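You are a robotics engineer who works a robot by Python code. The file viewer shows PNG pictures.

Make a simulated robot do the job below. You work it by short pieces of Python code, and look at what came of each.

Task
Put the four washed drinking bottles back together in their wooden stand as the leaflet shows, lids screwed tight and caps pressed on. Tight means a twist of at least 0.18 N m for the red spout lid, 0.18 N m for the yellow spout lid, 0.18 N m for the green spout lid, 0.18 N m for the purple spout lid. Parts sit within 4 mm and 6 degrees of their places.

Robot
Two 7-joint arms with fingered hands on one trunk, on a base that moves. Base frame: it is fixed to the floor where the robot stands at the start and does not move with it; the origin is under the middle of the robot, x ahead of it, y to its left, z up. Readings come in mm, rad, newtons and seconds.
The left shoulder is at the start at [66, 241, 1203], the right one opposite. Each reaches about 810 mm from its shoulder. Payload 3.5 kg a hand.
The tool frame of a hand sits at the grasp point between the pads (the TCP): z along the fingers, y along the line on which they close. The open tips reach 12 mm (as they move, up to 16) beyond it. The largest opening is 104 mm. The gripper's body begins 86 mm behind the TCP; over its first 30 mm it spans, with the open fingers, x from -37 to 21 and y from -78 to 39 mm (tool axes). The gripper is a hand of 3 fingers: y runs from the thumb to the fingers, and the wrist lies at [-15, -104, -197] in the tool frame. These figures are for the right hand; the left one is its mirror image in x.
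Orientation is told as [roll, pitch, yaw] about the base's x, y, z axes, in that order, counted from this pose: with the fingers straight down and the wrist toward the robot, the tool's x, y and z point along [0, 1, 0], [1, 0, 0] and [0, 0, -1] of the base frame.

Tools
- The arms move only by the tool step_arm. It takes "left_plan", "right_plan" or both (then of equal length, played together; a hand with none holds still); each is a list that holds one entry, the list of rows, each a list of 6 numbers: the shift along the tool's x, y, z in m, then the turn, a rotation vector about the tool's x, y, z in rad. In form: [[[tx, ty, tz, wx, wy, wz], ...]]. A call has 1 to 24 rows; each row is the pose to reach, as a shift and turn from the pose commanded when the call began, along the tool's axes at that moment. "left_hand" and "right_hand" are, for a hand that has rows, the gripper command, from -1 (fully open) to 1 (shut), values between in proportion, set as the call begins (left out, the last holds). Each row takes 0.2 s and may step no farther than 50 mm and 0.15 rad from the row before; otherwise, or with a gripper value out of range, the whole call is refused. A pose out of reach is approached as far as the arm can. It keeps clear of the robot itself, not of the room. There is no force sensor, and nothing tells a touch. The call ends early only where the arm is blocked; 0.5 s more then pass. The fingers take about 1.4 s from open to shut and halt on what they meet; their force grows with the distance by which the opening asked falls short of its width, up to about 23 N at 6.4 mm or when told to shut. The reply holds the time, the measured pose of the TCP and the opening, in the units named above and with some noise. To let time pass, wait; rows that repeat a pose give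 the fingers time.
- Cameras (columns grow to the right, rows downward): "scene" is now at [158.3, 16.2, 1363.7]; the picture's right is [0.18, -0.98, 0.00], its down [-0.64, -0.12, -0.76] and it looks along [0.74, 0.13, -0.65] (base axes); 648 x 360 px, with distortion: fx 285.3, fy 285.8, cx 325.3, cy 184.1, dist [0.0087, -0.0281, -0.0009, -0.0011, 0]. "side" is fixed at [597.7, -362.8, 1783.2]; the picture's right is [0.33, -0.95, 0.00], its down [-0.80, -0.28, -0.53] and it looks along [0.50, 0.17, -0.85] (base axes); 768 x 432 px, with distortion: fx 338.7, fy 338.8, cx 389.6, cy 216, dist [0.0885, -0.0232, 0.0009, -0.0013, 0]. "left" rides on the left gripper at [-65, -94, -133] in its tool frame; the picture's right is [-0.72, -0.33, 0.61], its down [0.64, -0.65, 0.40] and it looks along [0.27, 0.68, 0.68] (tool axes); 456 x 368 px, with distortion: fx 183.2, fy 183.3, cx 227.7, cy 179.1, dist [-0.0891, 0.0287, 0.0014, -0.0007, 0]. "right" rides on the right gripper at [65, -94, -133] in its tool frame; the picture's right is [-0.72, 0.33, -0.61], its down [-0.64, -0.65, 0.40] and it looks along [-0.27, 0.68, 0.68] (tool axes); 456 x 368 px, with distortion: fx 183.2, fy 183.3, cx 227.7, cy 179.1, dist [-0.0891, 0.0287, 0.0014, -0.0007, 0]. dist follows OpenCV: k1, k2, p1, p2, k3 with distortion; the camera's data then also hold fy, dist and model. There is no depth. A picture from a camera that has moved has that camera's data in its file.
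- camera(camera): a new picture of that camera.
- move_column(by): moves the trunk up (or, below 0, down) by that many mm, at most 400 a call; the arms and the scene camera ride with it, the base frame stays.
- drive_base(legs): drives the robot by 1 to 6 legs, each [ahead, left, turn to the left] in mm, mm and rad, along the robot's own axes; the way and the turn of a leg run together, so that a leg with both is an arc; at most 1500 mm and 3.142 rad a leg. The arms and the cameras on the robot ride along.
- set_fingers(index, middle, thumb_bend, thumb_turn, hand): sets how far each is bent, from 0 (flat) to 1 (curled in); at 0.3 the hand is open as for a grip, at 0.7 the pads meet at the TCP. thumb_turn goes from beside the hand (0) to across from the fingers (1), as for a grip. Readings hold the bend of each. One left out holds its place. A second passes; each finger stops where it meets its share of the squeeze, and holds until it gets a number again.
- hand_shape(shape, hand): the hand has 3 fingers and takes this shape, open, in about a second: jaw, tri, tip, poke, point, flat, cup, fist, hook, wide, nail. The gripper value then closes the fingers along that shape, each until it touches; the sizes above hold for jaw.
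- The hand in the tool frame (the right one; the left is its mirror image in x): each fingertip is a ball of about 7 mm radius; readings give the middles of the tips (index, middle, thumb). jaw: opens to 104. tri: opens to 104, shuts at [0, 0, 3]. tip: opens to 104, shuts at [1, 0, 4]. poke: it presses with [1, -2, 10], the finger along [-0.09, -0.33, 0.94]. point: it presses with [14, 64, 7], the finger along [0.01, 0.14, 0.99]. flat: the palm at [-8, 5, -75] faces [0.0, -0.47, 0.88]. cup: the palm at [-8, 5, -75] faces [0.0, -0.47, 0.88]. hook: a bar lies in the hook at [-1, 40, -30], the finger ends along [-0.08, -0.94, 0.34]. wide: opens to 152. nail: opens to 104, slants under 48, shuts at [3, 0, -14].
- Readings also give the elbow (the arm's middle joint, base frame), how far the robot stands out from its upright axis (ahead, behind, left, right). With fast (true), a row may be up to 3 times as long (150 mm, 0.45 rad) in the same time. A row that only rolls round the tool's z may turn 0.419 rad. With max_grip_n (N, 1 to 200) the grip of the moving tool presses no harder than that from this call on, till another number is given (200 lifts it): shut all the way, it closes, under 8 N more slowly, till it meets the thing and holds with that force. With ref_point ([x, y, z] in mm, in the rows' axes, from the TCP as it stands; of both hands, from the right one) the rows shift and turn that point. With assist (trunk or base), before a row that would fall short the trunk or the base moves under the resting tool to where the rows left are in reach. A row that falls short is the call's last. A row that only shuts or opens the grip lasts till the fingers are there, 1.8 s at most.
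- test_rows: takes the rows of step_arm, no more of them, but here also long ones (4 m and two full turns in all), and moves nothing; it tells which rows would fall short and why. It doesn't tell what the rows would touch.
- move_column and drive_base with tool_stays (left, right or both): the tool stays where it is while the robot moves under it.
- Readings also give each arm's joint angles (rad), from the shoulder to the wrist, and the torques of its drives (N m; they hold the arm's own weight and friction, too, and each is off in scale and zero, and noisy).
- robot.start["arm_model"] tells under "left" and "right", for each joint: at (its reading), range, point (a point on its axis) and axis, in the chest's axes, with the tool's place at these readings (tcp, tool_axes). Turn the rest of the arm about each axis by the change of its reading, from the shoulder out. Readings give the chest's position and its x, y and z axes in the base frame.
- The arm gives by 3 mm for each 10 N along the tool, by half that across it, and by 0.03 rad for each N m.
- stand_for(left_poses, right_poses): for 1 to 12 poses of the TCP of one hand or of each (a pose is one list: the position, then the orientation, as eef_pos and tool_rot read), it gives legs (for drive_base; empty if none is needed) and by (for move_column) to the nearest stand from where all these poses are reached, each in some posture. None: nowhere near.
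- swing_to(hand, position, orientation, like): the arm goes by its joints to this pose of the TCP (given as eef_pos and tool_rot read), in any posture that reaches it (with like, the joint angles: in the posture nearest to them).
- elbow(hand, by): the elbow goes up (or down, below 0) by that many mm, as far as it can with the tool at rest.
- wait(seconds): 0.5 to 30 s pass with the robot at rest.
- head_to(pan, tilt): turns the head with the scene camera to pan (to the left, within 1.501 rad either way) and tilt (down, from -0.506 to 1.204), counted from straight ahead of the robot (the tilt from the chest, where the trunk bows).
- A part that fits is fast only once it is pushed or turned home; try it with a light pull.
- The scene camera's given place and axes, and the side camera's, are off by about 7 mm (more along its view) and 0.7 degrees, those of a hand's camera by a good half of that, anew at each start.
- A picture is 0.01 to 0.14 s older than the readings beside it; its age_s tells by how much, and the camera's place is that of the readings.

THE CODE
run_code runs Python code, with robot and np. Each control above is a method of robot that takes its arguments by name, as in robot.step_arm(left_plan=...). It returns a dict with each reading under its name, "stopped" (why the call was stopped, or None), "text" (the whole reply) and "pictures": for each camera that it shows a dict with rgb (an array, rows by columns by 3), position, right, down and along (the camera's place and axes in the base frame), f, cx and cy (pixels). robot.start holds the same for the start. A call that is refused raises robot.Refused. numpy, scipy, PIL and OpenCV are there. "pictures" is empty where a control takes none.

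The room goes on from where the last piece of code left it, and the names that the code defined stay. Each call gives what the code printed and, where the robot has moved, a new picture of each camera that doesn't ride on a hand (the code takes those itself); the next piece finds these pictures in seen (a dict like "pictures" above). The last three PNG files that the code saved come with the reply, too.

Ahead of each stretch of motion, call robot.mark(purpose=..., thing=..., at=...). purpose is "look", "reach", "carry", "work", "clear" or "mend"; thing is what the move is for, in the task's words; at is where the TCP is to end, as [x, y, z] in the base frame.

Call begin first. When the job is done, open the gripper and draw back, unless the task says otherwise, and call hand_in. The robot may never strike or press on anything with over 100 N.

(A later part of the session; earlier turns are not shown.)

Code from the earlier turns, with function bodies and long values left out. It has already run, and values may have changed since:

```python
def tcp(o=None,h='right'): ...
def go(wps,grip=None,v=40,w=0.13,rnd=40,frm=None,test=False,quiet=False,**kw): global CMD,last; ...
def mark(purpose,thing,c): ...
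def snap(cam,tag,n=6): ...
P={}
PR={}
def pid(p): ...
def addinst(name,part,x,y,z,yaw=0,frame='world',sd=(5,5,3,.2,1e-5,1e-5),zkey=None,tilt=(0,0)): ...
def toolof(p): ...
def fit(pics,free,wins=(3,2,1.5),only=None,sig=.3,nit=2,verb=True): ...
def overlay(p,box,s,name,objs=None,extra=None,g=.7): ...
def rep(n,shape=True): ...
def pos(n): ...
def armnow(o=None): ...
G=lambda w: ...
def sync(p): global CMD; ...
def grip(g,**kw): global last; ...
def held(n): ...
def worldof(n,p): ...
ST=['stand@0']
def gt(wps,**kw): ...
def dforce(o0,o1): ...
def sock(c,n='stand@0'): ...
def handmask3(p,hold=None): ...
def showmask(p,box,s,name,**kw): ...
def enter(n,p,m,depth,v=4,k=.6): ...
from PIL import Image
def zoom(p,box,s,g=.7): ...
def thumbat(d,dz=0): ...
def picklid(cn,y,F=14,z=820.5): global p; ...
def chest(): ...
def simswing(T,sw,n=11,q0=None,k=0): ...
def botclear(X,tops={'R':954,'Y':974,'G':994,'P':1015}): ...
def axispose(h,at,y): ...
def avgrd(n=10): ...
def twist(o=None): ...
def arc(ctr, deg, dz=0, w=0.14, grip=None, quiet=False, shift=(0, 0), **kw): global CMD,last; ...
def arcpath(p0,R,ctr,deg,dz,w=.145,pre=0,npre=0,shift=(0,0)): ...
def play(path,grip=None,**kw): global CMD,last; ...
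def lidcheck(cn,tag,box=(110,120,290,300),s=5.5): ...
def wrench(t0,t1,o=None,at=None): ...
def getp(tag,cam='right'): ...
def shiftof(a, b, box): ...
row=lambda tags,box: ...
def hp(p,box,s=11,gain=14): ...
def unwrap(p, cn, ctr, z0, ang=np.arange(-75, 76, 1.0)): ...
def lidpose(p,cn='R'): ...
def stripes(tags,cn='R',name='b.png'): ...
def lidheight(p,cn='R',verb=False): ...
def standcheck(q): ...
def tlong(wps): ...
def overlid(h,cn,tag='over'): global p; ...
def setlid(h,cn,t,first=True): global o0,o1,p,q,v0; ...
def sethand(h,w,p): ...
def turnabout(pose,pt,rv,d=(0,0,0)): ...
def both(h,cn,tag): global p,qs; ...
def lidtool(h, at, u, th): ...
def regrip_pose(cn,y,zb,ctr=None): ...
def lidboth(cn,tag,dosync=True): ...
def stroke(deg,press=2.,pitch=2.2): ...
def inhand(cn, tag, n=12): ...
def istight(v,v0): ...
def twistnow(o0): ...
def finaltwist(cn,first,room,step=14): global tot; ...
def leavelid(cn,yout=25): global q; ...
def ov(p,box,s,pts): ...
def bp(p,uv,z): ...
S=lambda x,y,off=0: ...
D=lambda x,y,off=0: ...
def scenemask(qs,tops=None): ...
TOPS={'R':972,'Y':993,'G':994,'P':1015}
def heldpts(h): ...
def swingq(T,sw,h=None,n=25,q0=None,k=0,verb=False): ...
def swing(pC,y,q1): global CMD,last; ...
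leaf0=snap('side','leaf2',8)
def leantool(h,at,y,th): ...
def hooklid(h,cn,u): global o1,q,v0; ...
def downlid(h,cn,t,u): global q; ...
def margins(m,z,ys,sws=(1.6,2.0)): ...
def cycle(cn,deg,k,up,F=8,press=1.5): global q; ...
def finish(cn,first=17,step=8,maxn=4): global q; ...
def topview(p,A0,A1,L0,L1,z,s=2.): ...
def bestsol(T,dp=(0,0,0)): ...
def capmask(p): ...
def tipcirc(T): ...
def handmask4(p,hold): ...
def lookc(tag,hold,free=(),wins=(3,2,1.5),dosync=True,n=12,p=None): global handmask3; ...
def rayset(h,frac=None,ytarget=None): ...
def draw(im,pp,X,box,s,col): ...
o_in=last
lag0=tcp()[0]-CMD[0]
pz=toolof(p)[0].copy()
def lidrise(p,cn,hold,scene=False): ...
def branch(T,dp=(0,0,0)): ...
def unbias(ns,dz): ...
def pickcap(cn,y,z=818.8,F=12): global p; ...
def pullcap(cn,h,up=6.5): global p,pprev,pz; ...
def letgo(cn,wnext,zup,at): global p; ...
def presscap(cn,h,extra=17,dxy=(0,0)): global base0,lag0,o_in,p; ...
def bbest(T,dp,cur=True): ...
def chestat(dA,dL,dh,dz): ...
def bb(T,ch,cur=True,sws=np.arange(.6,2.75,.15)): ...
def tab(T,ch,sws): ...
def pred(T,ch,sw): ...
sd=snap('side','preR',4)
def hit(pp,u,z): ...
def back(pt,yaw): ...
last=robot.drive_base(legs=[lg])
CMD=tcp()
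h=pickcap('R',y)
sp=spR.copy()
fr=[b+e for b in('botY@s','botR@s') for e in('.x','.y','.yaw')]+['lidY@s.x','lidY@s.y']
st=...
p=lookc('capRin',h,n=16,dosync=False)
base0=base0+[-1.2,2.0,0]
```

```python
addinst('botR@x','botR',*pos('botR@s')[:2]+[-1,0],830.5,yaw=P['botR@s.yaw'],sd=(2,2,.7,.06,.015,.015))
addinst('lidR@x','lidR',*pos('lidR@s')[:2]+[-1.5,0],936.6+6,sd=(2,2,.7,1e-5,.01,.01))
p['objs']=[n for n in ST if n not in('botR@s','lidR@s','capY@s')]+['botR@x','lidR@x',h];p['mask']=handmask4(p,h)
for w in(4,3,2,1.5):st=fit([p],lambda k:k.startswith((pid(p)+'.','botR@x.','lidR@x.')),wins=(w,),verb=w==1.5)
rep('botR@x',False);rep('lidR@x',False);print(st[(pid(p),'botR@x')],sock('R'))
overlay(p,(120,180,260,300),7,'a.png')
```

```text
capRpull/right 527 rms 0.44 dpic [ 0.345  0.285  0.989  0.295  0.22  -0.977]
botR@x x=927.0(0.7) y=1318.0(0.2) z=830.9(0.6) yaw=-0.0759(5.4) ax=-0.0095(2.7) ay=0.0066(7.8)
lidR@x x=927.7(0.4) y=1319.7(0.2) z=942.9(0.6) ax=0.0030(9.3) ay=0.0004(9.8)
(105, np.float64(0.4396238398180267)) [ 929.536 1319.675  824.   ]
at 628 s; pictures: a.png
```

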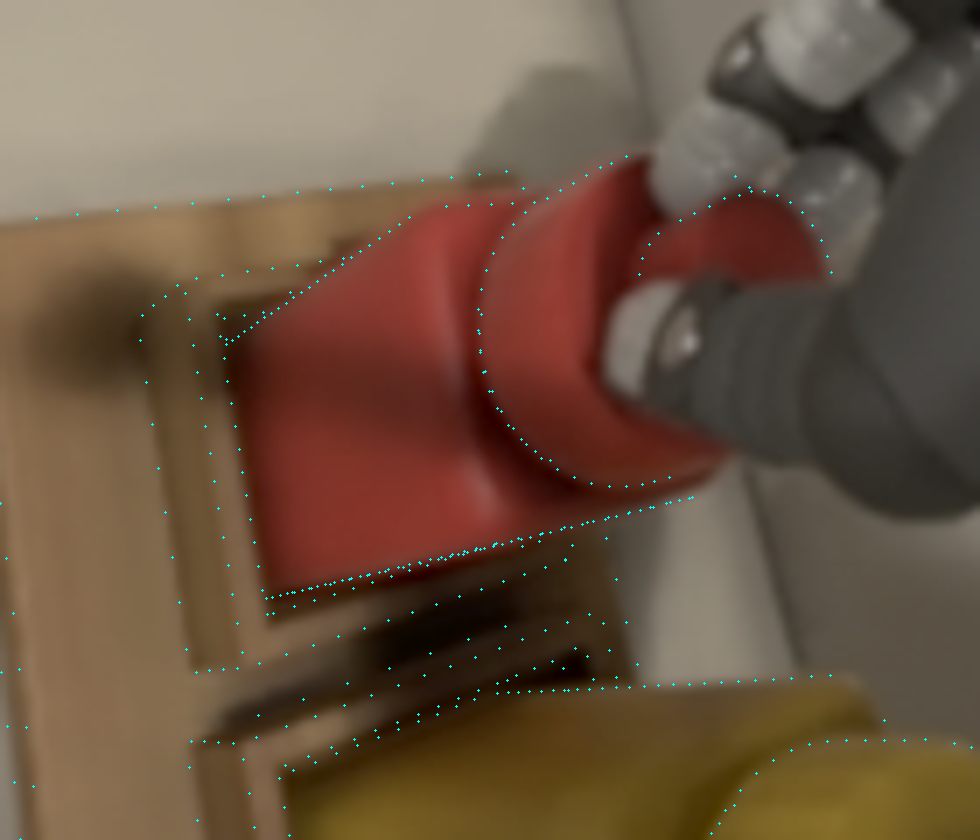

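```python
T1=turnabout(CMD,np.r_[pos('lidR@x')[:2],CMD[0][2]],[0,0,np.radians(3.5)],d=np.array([.8,0,-3]))
go([T1,(np.r_[T1[0][:2],pz[2]-2.5],T1[1])],v=3,w=.03,rnd=1)
print('lag',tcp()[0]-CMD[0]-lag0,'force',dforce(o_in,last))
mark('clear','red cap',[926,1325,1030])
grip(G(44))
go([(np.r_[tcp()[0][:2],1030],CMD[1])],v=22);armnow()
n='capR@s';l='lidR@s'
addinst(n,'capR',sp[0],sp[1],sp[2]-13,sd=(1,1,2,1e-5,.03,.03));ST.append(n);TOPS['R']=976
for k,s in zip([l+'.x',l+'.y',l+'.z','botR@s.x','botR@s.y','botR@s.yaw'],(1.5,1.5,.5,1.5,1.5,.06)):PR[k]=(P[k],s)
p=snap('right','capRout',16);p['objs']=ST;p['mask']=handmask3(p)
for w in(4,3,2,1.5):st=fit([p],lambda k:k.startswith((pid(p)+'.',n+'.',l+'.x',l+'.y',l+'.z','botR@s.x','botR@s.y')),wins=(w,),verb=w==1.5)
for a in(n,l,'botR@s'):rep(a,False)
sync(p);overlay(p,(90,170,270,368),5,'a.png')
```

```text
t 629.7 stop None tcp [ 927.1 1325.   971.4] yaw 48.5 z-axis [-0.005  0.01  -1.   ] w 11.2 elbow [ 689. 1022. 1165.] base [ 207.9 1088.8] 34.96 chest z 1207.0
   q [ 1.532  0.4   -1.299  0.777  1.239 -0.96   0.141] tau [ 9.97  0.06  2.37 -0.01  0.15 -0.02  0.19]
lag [0.74  0.347 5.86 ] force [ 0.077 -0.447  4.889]
   grip t 631.4 w 47.4 [[6.2, 29.4, 4.1], [-11.2, 33.5, 3.4], [0.5, -30.5, 2.7]] None
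t 632.9 stop None tcp [ 924.7 1323.6 1029.8] yaw 48.4 z-axis [-0.007  0.005 -1.   ] w 44.8 elbow [ 690. 1021. 1196.] base [ 207.9 1088.8] 34.96 chest z 1207.6
   q [ 1.646  0.417 -1.323  0.812  1.288 -1.061  0.162] tau [13.12 -0.79  4.01  0.15  0.26  0.36  0.08]
   swivel 1.34 D 556 clear {'up': 116, 'fore': 105, 'hand': 119, 'cam': 86, 'wall': 129, 'shelf': 109}
capRout/right 602 rms 0.50 dpic [-0.506 -0.102  0.997 -0.442 -1.148 -0.052]
capR@s x=929.7(0.7) y=1320.1(0.4) z=958.5(1.2) ax=0.0113(25.0) ay=0.0083(29.1)
lidR@s x=929.1(0.3) y=1319.2(0.2) z=936.4(0.5) yaw=0.0000(10.0) ax=0.0008(2.0) ay=-0.0065(2.2)
botR@s x=927.2(0.4) y=1318.0(0.1) z=824.5(1.0) yaw=-0.0291(5.6)
   sync: actual-cmd [-0.97  0.52 -0.79] [3.7 7.7 0.2]  reading-actual [ 0.05 -0.55  0.59]
at 633 s; pictures: scene, side, a.png
```

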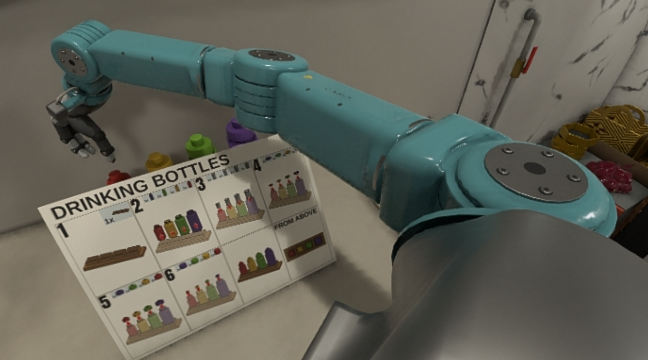

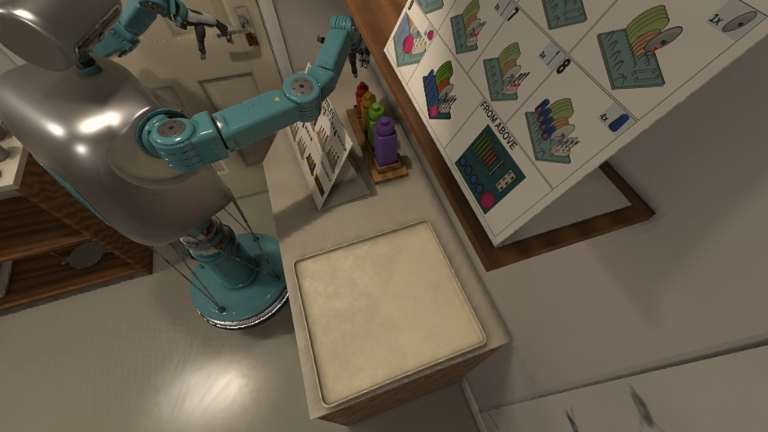

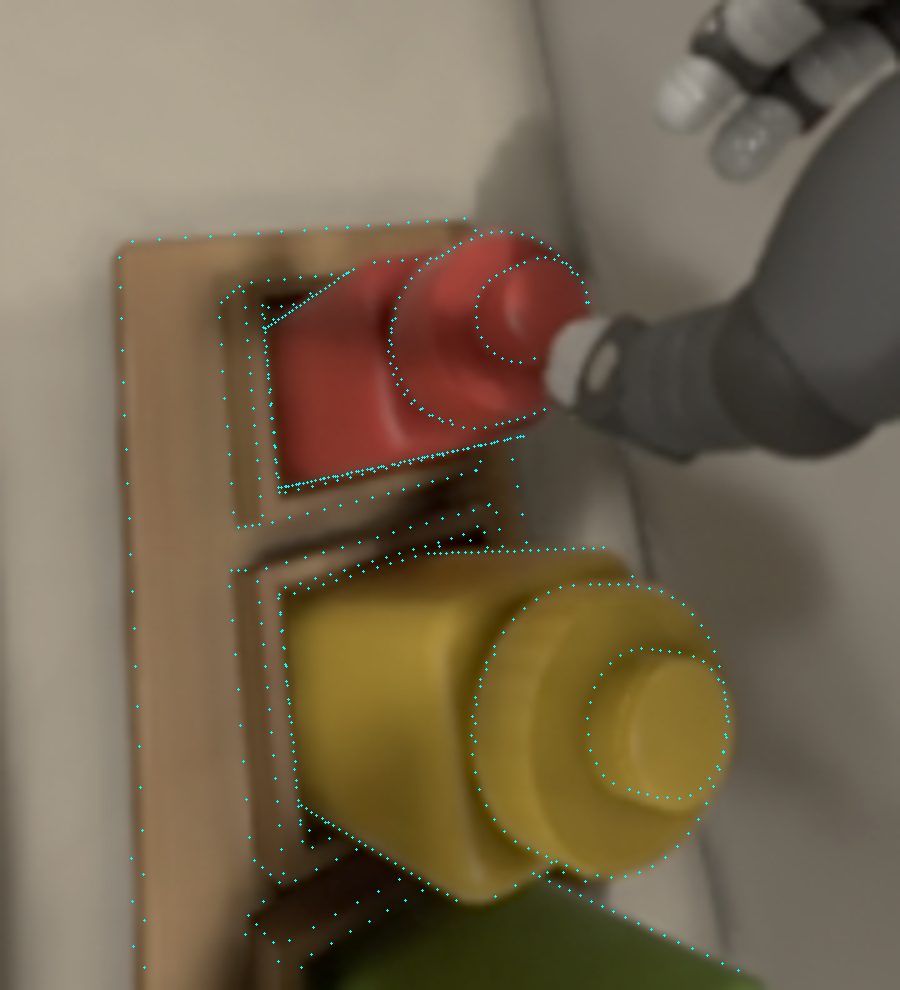

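```python
mark('clear','the four bottles',[895,900,1060])
gt([((925,1260,1056),50),((922,1110,1076),52),((915,990,1076),54),((895,900,1060),56)],rnd=35,v=44,grip=-1.0)
pe=snap('right','end',20);qe=snap('scene','end',30);se=snap('side','end',20)
Image.fromarray(zoom(pe,(0,0,300,220),4,.65)).save('a.png')
Image.fromarray(zoom(qe,(30,95,350,360),4,.7)).save('b.png')
Image.fromarray(zoom(se,(280,50,440,220),6,.7)).save('c.png')
```

```text
t 635.7 stop None tcp [ 896.6  899.4 1058.9] yaw 55.9 z-axis [ 0.011  0.004 -1.   ] w 98.6 elbow [ 596.  700. 1214.] base [ 207.9 1088.9] 34.96 chest z 1208.5
   q [ 1.428  1.59  -1.141  1.468  1.871 -1.152 -0.532] tau [ 5.22  2.86  5.4  -0.67  0.46  0.21  0.18]
   swivel 1.35 D 469 clear {'up': 296, 'fore': 204, 'hand': 107, 'cam': 135, 'wall': 147, 'shelf': 81}
at 636 s; pictures: scene, side, a.png, b.png, c.png
```

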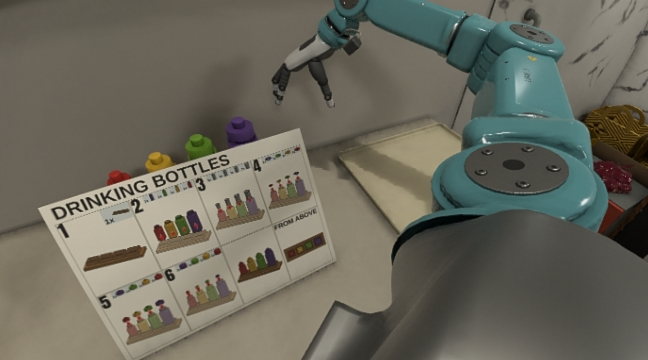

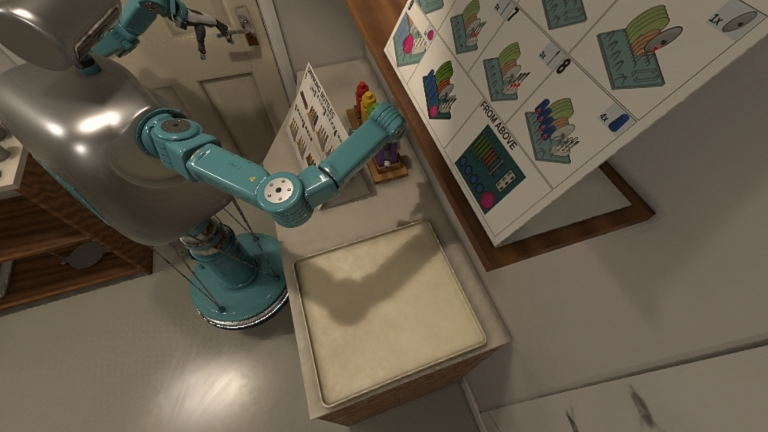

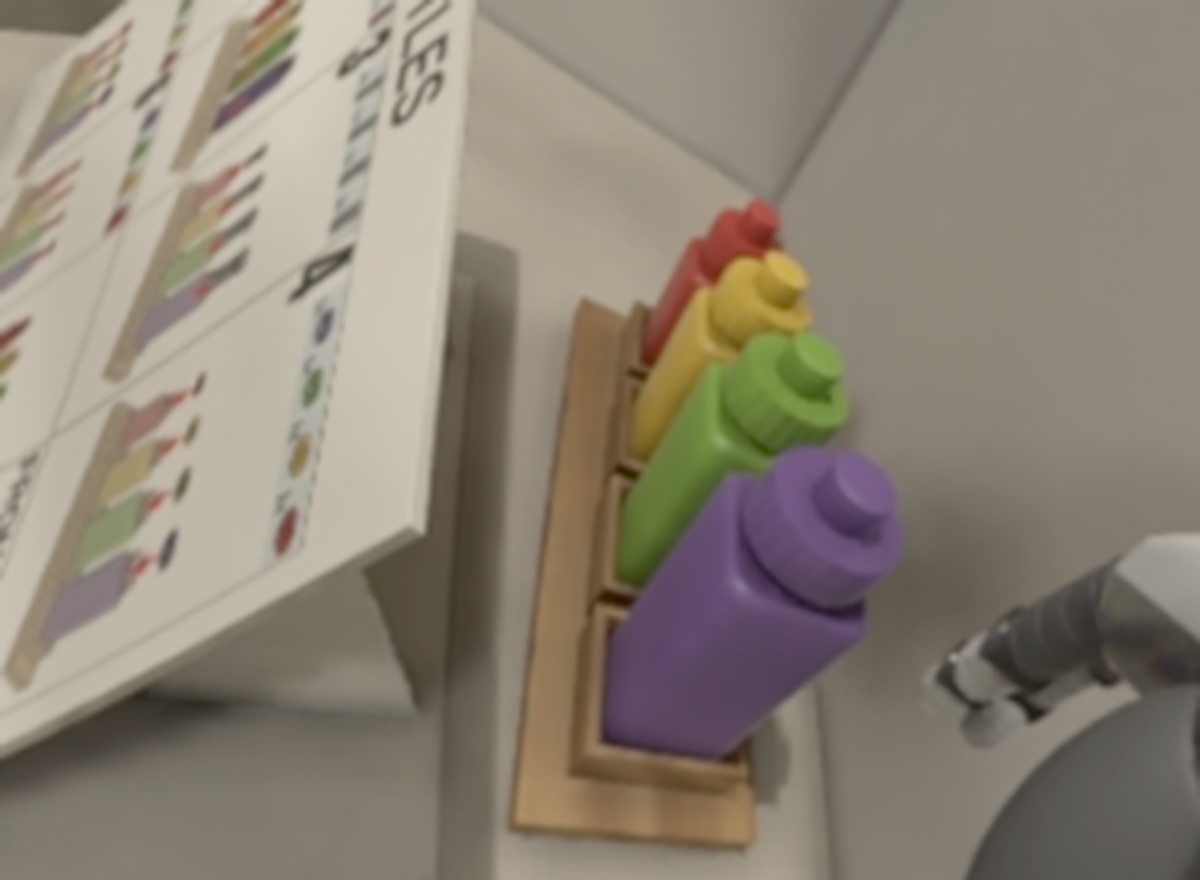

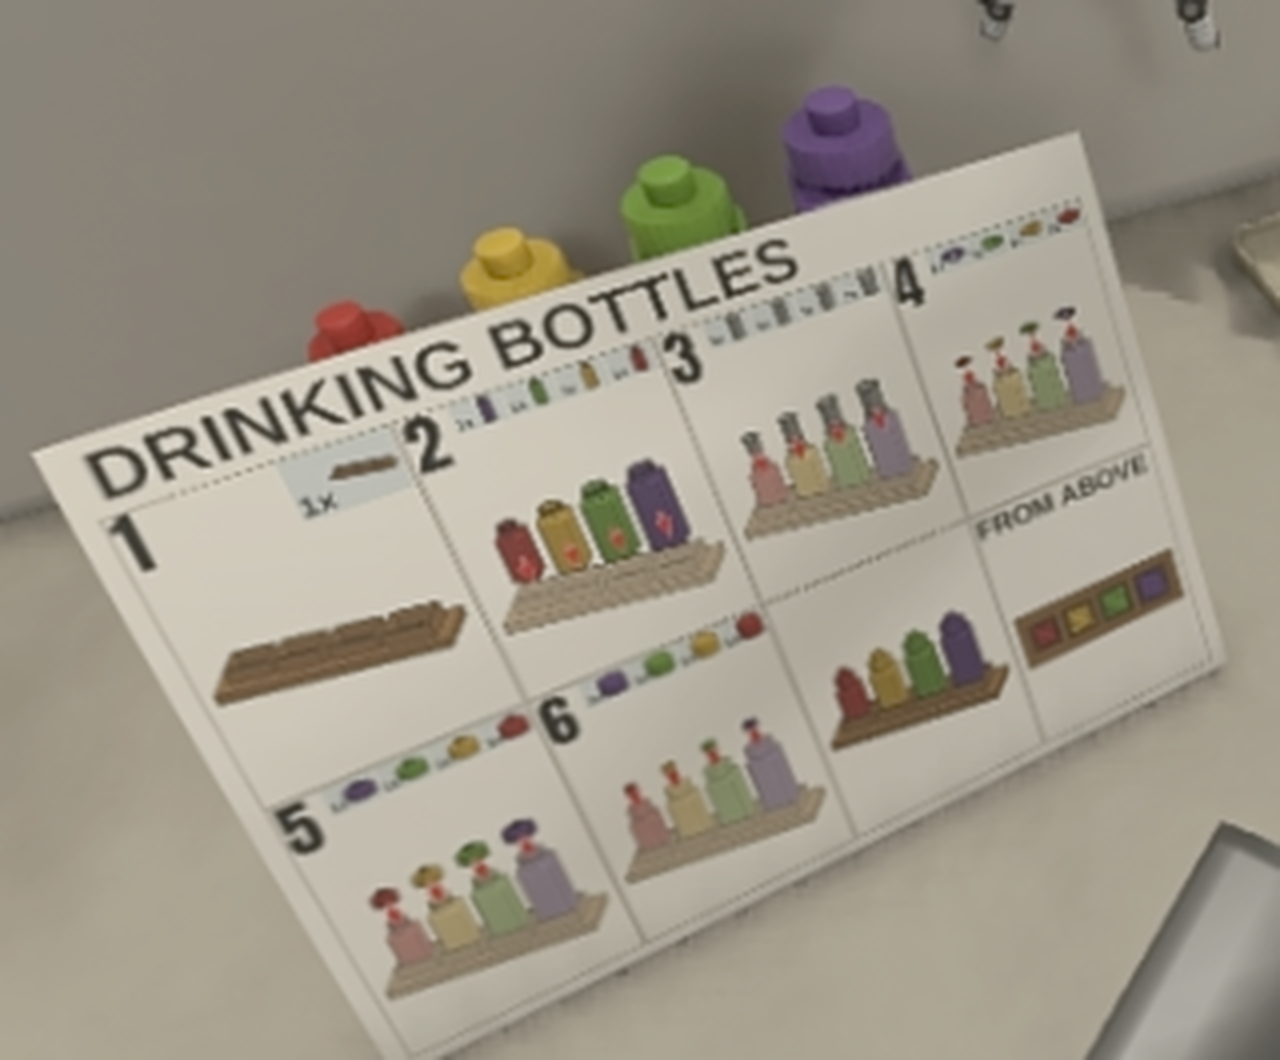

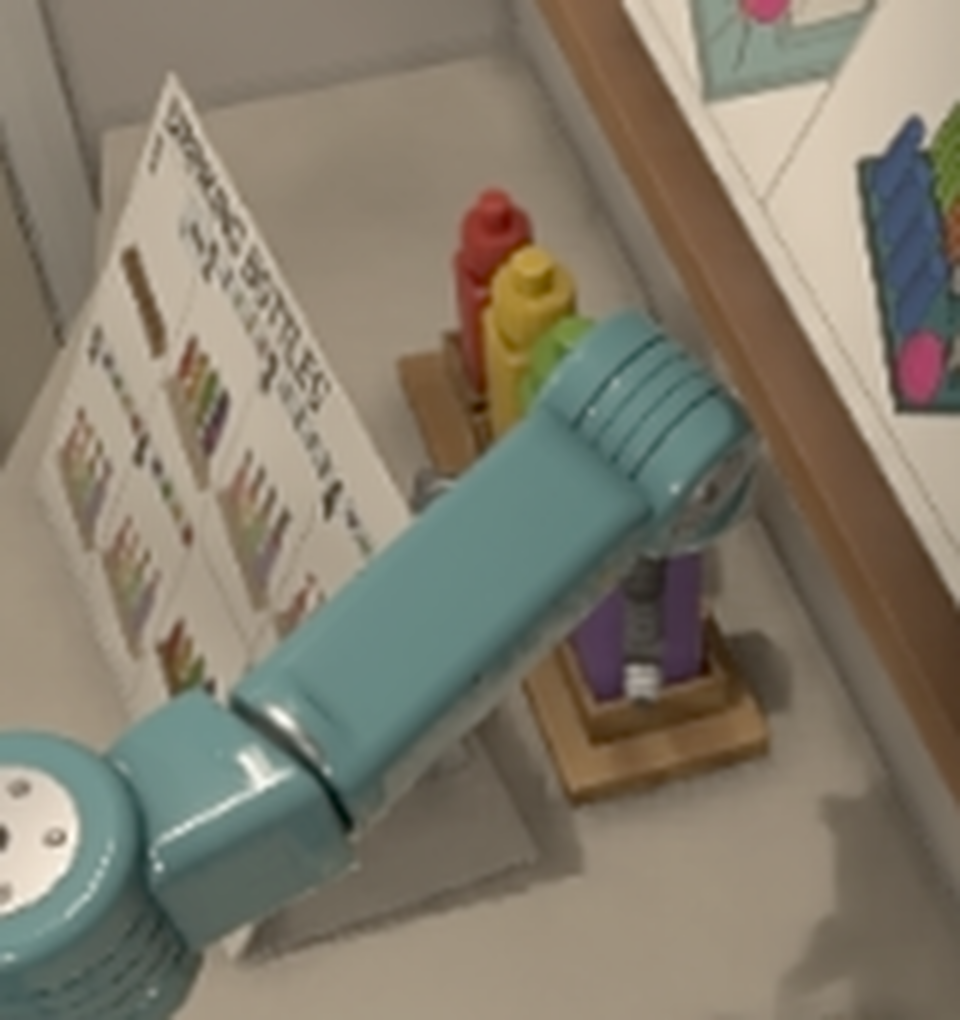

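```python
pe['mask']=handmask3(pe);pe['objs']=list(ST)
qe['mask']=scenemask(qe);qe['objs']=[n for n in ST if n[:3] in('lid','cap')]
pa=getp('capRout','right');pb=getp('capPout','right');pb['objs']=[n for n in ST if n[3]!='R' or n.startswith('stand')];pa['objs']=list(ST)
F=[pe,qe,pa,pb];fr=[]
for c_ in'RYGP':
    b,l,k_='bot%s@s'%c_,'lid%s@s'%c_,'cap%s@s'%c_
    for e,v in zip('xyz',pos(l)+[0,0,22]):P[k_+'.'+e]=v
    P[k_+'.ax']=P[k_+'.ay']=0
    for k,s in [(b+'.x',2),(b+'.y',2),(b+'.yaw',.05),(l+'.x',2),(l+'.y',2),(l+'.z',2),(k_+'.x',2),(k_+'.y',2),(k_+'.z',2),(k_+'.ax',.04),(k_+'.ay',.04)]:PR[k]=(P[k],s);fr.append(k)
for w in(3,2,1.5,1.5):st=fit(F,lambda k:k in fr or k.startswith(tuple(pid(a)+'.' for a in F)),wins=(w,),verb=False)
for c_ in'RYGP':
    b,l,k_='bot%s@s'%c_,'lid%s@s'%c_,'cap%s@s'%c_
    print(c_,'bottle-socket',(pos(b)-sock(c_))[:2].round(1),'yaw %.1f'%np.degrees(P[b+'.yaw']-P['stand@0.yaw']),'| lid-socket',(pos(l)-sock(c_))[:2].round(1),'z %.1f'%pos(l)[2],'| cap-lid',(pos(k_)-pos(l))[:2].round(1),'cap top over spout top %.1f'%(pos(k_)[2]+P['cap%s.H'%c_]-pos(l)[2]-P['lid%s.H'%c_]),'tilt %.1f'%np.degrees(np.hypot(P[k_+'.ax'],P[k_+'.ay'])))
standcheck(pe);overlay(pe,(110,40,240,220),6,'a.png')
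print('leaflet px since first',shiftof(leaf0,se,(300,100,322,150)),'since before the red cap',shiftof(sd,se,(296,62,322,150)))
print('nearest fingertip to a bottle',botclear(np.array(last['right_fingertips'])@tcp()[1].T+tcp()[0],TOPS))
```

```text
R bottle-socket [-1.3 -2. ] yaw -1.2 | lid-socket [-0.2 -0.9] z 936.7 | cap-lid [0.6 0.8] cap top over spout top 3.9 tilt 1.0
Y bottle-socket [-0.9 -1.5] yaw 1.0 | lid-socket [-1.2 -1.1] z 956.7 | cap-lid [ 0.5 -0.2] cap top over spout top 4.4 tilt 2.0
G bottle-socket [-1.5 -1.4] yaw 0.3 | lid-socket [-1.4 -1.2] z 977.1 | cap-lid [0.3 0.1] cap top over spout top 3.3 tilt 3.0
P bottle-socket [-1.5  0.5] yaw -2.6 | lid-socket [-1.   0.1] z 996.8 | cap-lid [0.6 0.7] cap top over spout top 4.0 tilt 4.1
   stand shift [-0.2  0.4  0. ] yaw 0.0013 (263, np.float64(0.4107705501935847))
leaflet px since first [-0.013  0.046] since before the red cap [0.007 0.014]
nearest fingertip to a bottle 70.9077905330291
at 636 s; pictures: a.png
```

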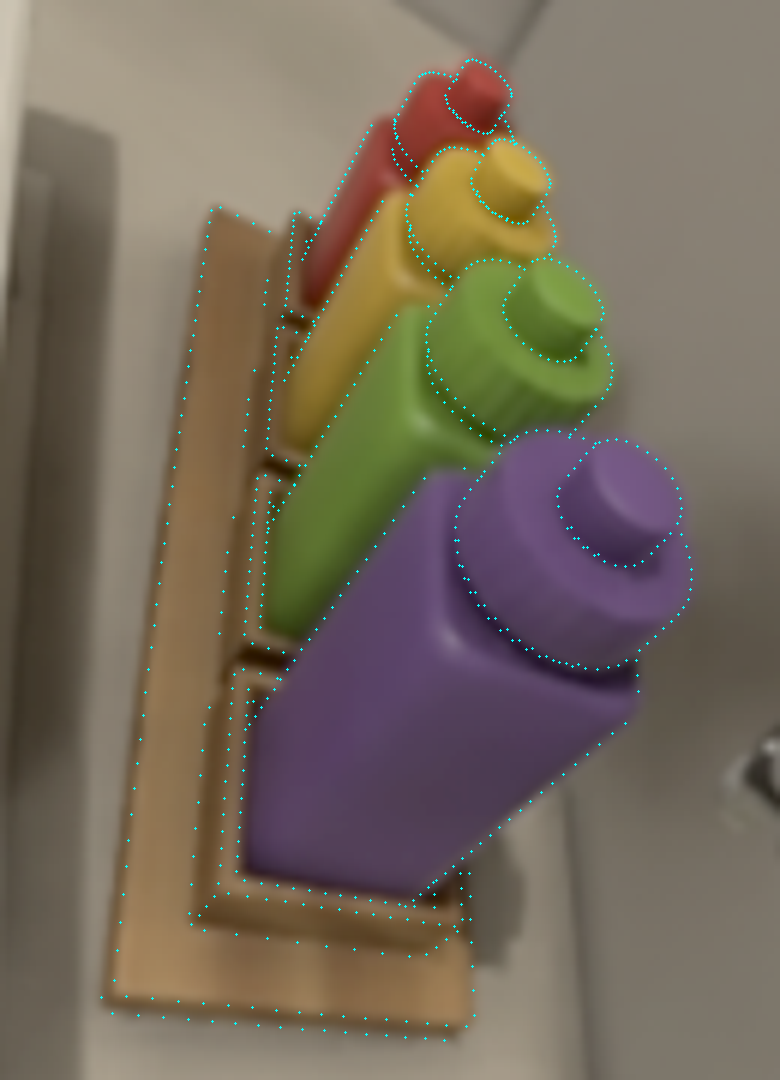

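```python
ck=['cap%s@s.%s'%(c_,e) for c_ in'RYGP' for e in('x','y','z','ax','ay')]
for k in ck:
    if k[-2]=='a':P[k]=0;PR[k]=(0,.04)
for w in(2,1.5):fit([pe,qe],lambda k:k in ck,wins=(w,),verb=False)
for c_ in'RYGP':rep('cap%s@s'%c_,False)
mark('clear','the four bottles',[850,770,1030])
gt([((850,770,1030),50)],v=40)
print('nearest fingertip to a bottle',botclear(np.array(last['right_fingertips'])@tcp()[1].T+tcp()[0],TOPS))
sf=snap('side','final',20);Image.fromarray(zoom(sf,(280,50,440,220),6,.7)).save('a.png')
print('leaflet px',shiftof(sd,sf,(296,62,335,190)))
```

```text
capR@s x=929.7(0.5) y=1318.9(0.4) z=958.6(0.4) ax=0.0045(30.5) ay=-0.0098(34.3)
capY@s x=927.9(0.4) y=1233.2(0.4) z=979.7(0.3) yaw=0.0000(0.0) ax=0.0419(29.3) ay=-0.0497(30.7)
capG@s x=927.0(0.4) y=1143.0(0.3) z=999.3(0.3) yaw=0.0000(0.0) ax=0.0323(26.0) ay=-0.0439(27.5)
capP@s x=926.4(0.4) y=1049.0(0.3) z=1019.6(0.3) ax=0.0463(27.6) ay=-0.0535(26.6)
t 637.4 stop None tcp [ 850.5  769.9 1031.1] yaw 50.3 z-axis [ 0.006 -0.    -1.   ] w 98.6 elbow [ 514.  653. 1227.] base [ 207.9 1088.8] 34.96 chest z 1206.6
   q [ 1.435  1.899 -1.342  1.471  2.107 -1.068 -0.808] tau [ 1.75  3.1   5.39 -1.48  0.57  0.13  0.1 ]
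   swivel 1.52 D 469 clear {'up': 345, 'fore': 272, 'hand': 171, 'cam': 215, 'wall': 202, 'shelf': 111}
nearest fingertip to a bottle 194.3257210168679
leaflet px [0.159 0.139]
at 637 s; pictures: scene, side, a.png
```

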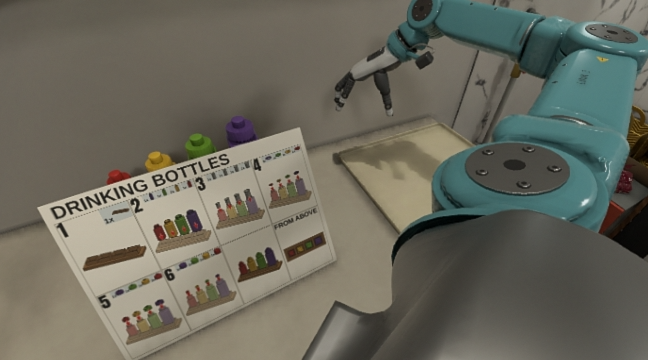

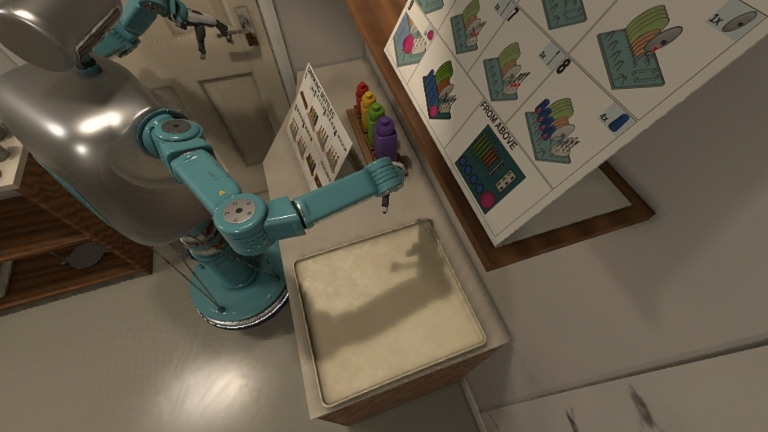

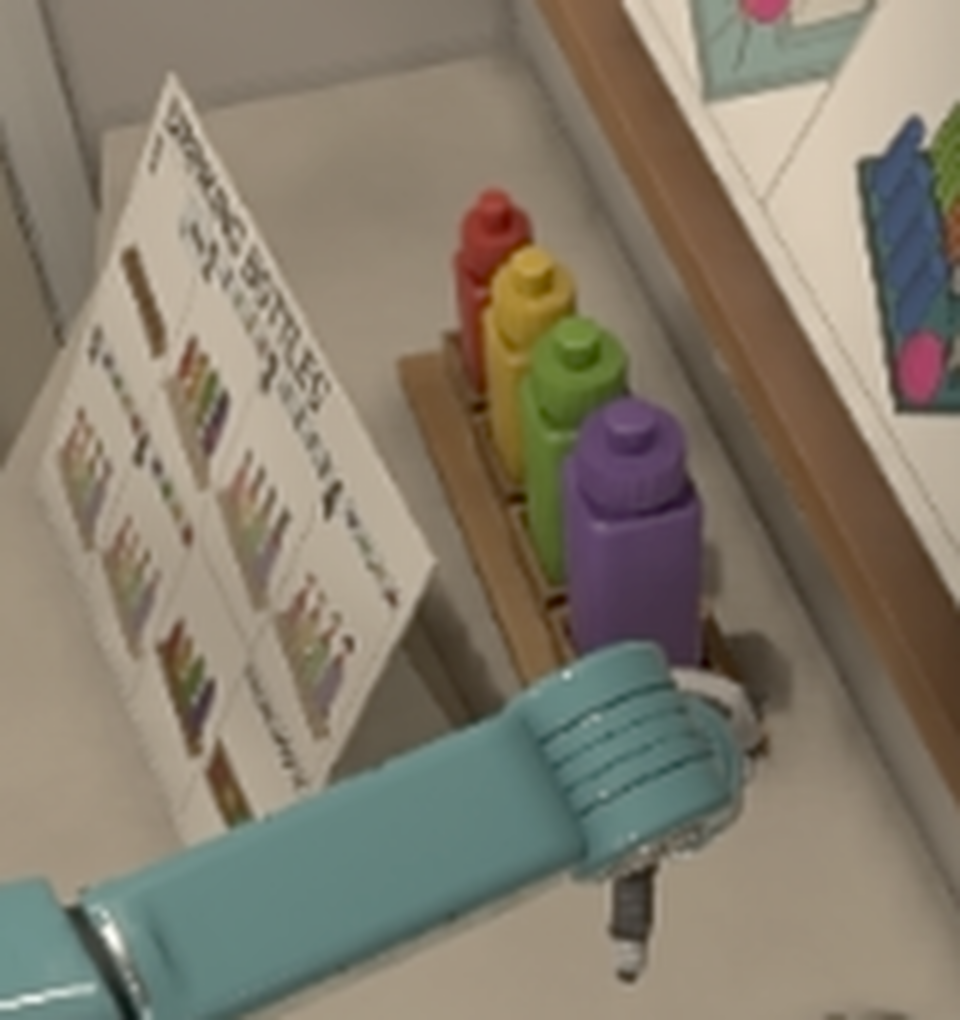

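Request:
hand_in()

```text
Handed in.
```

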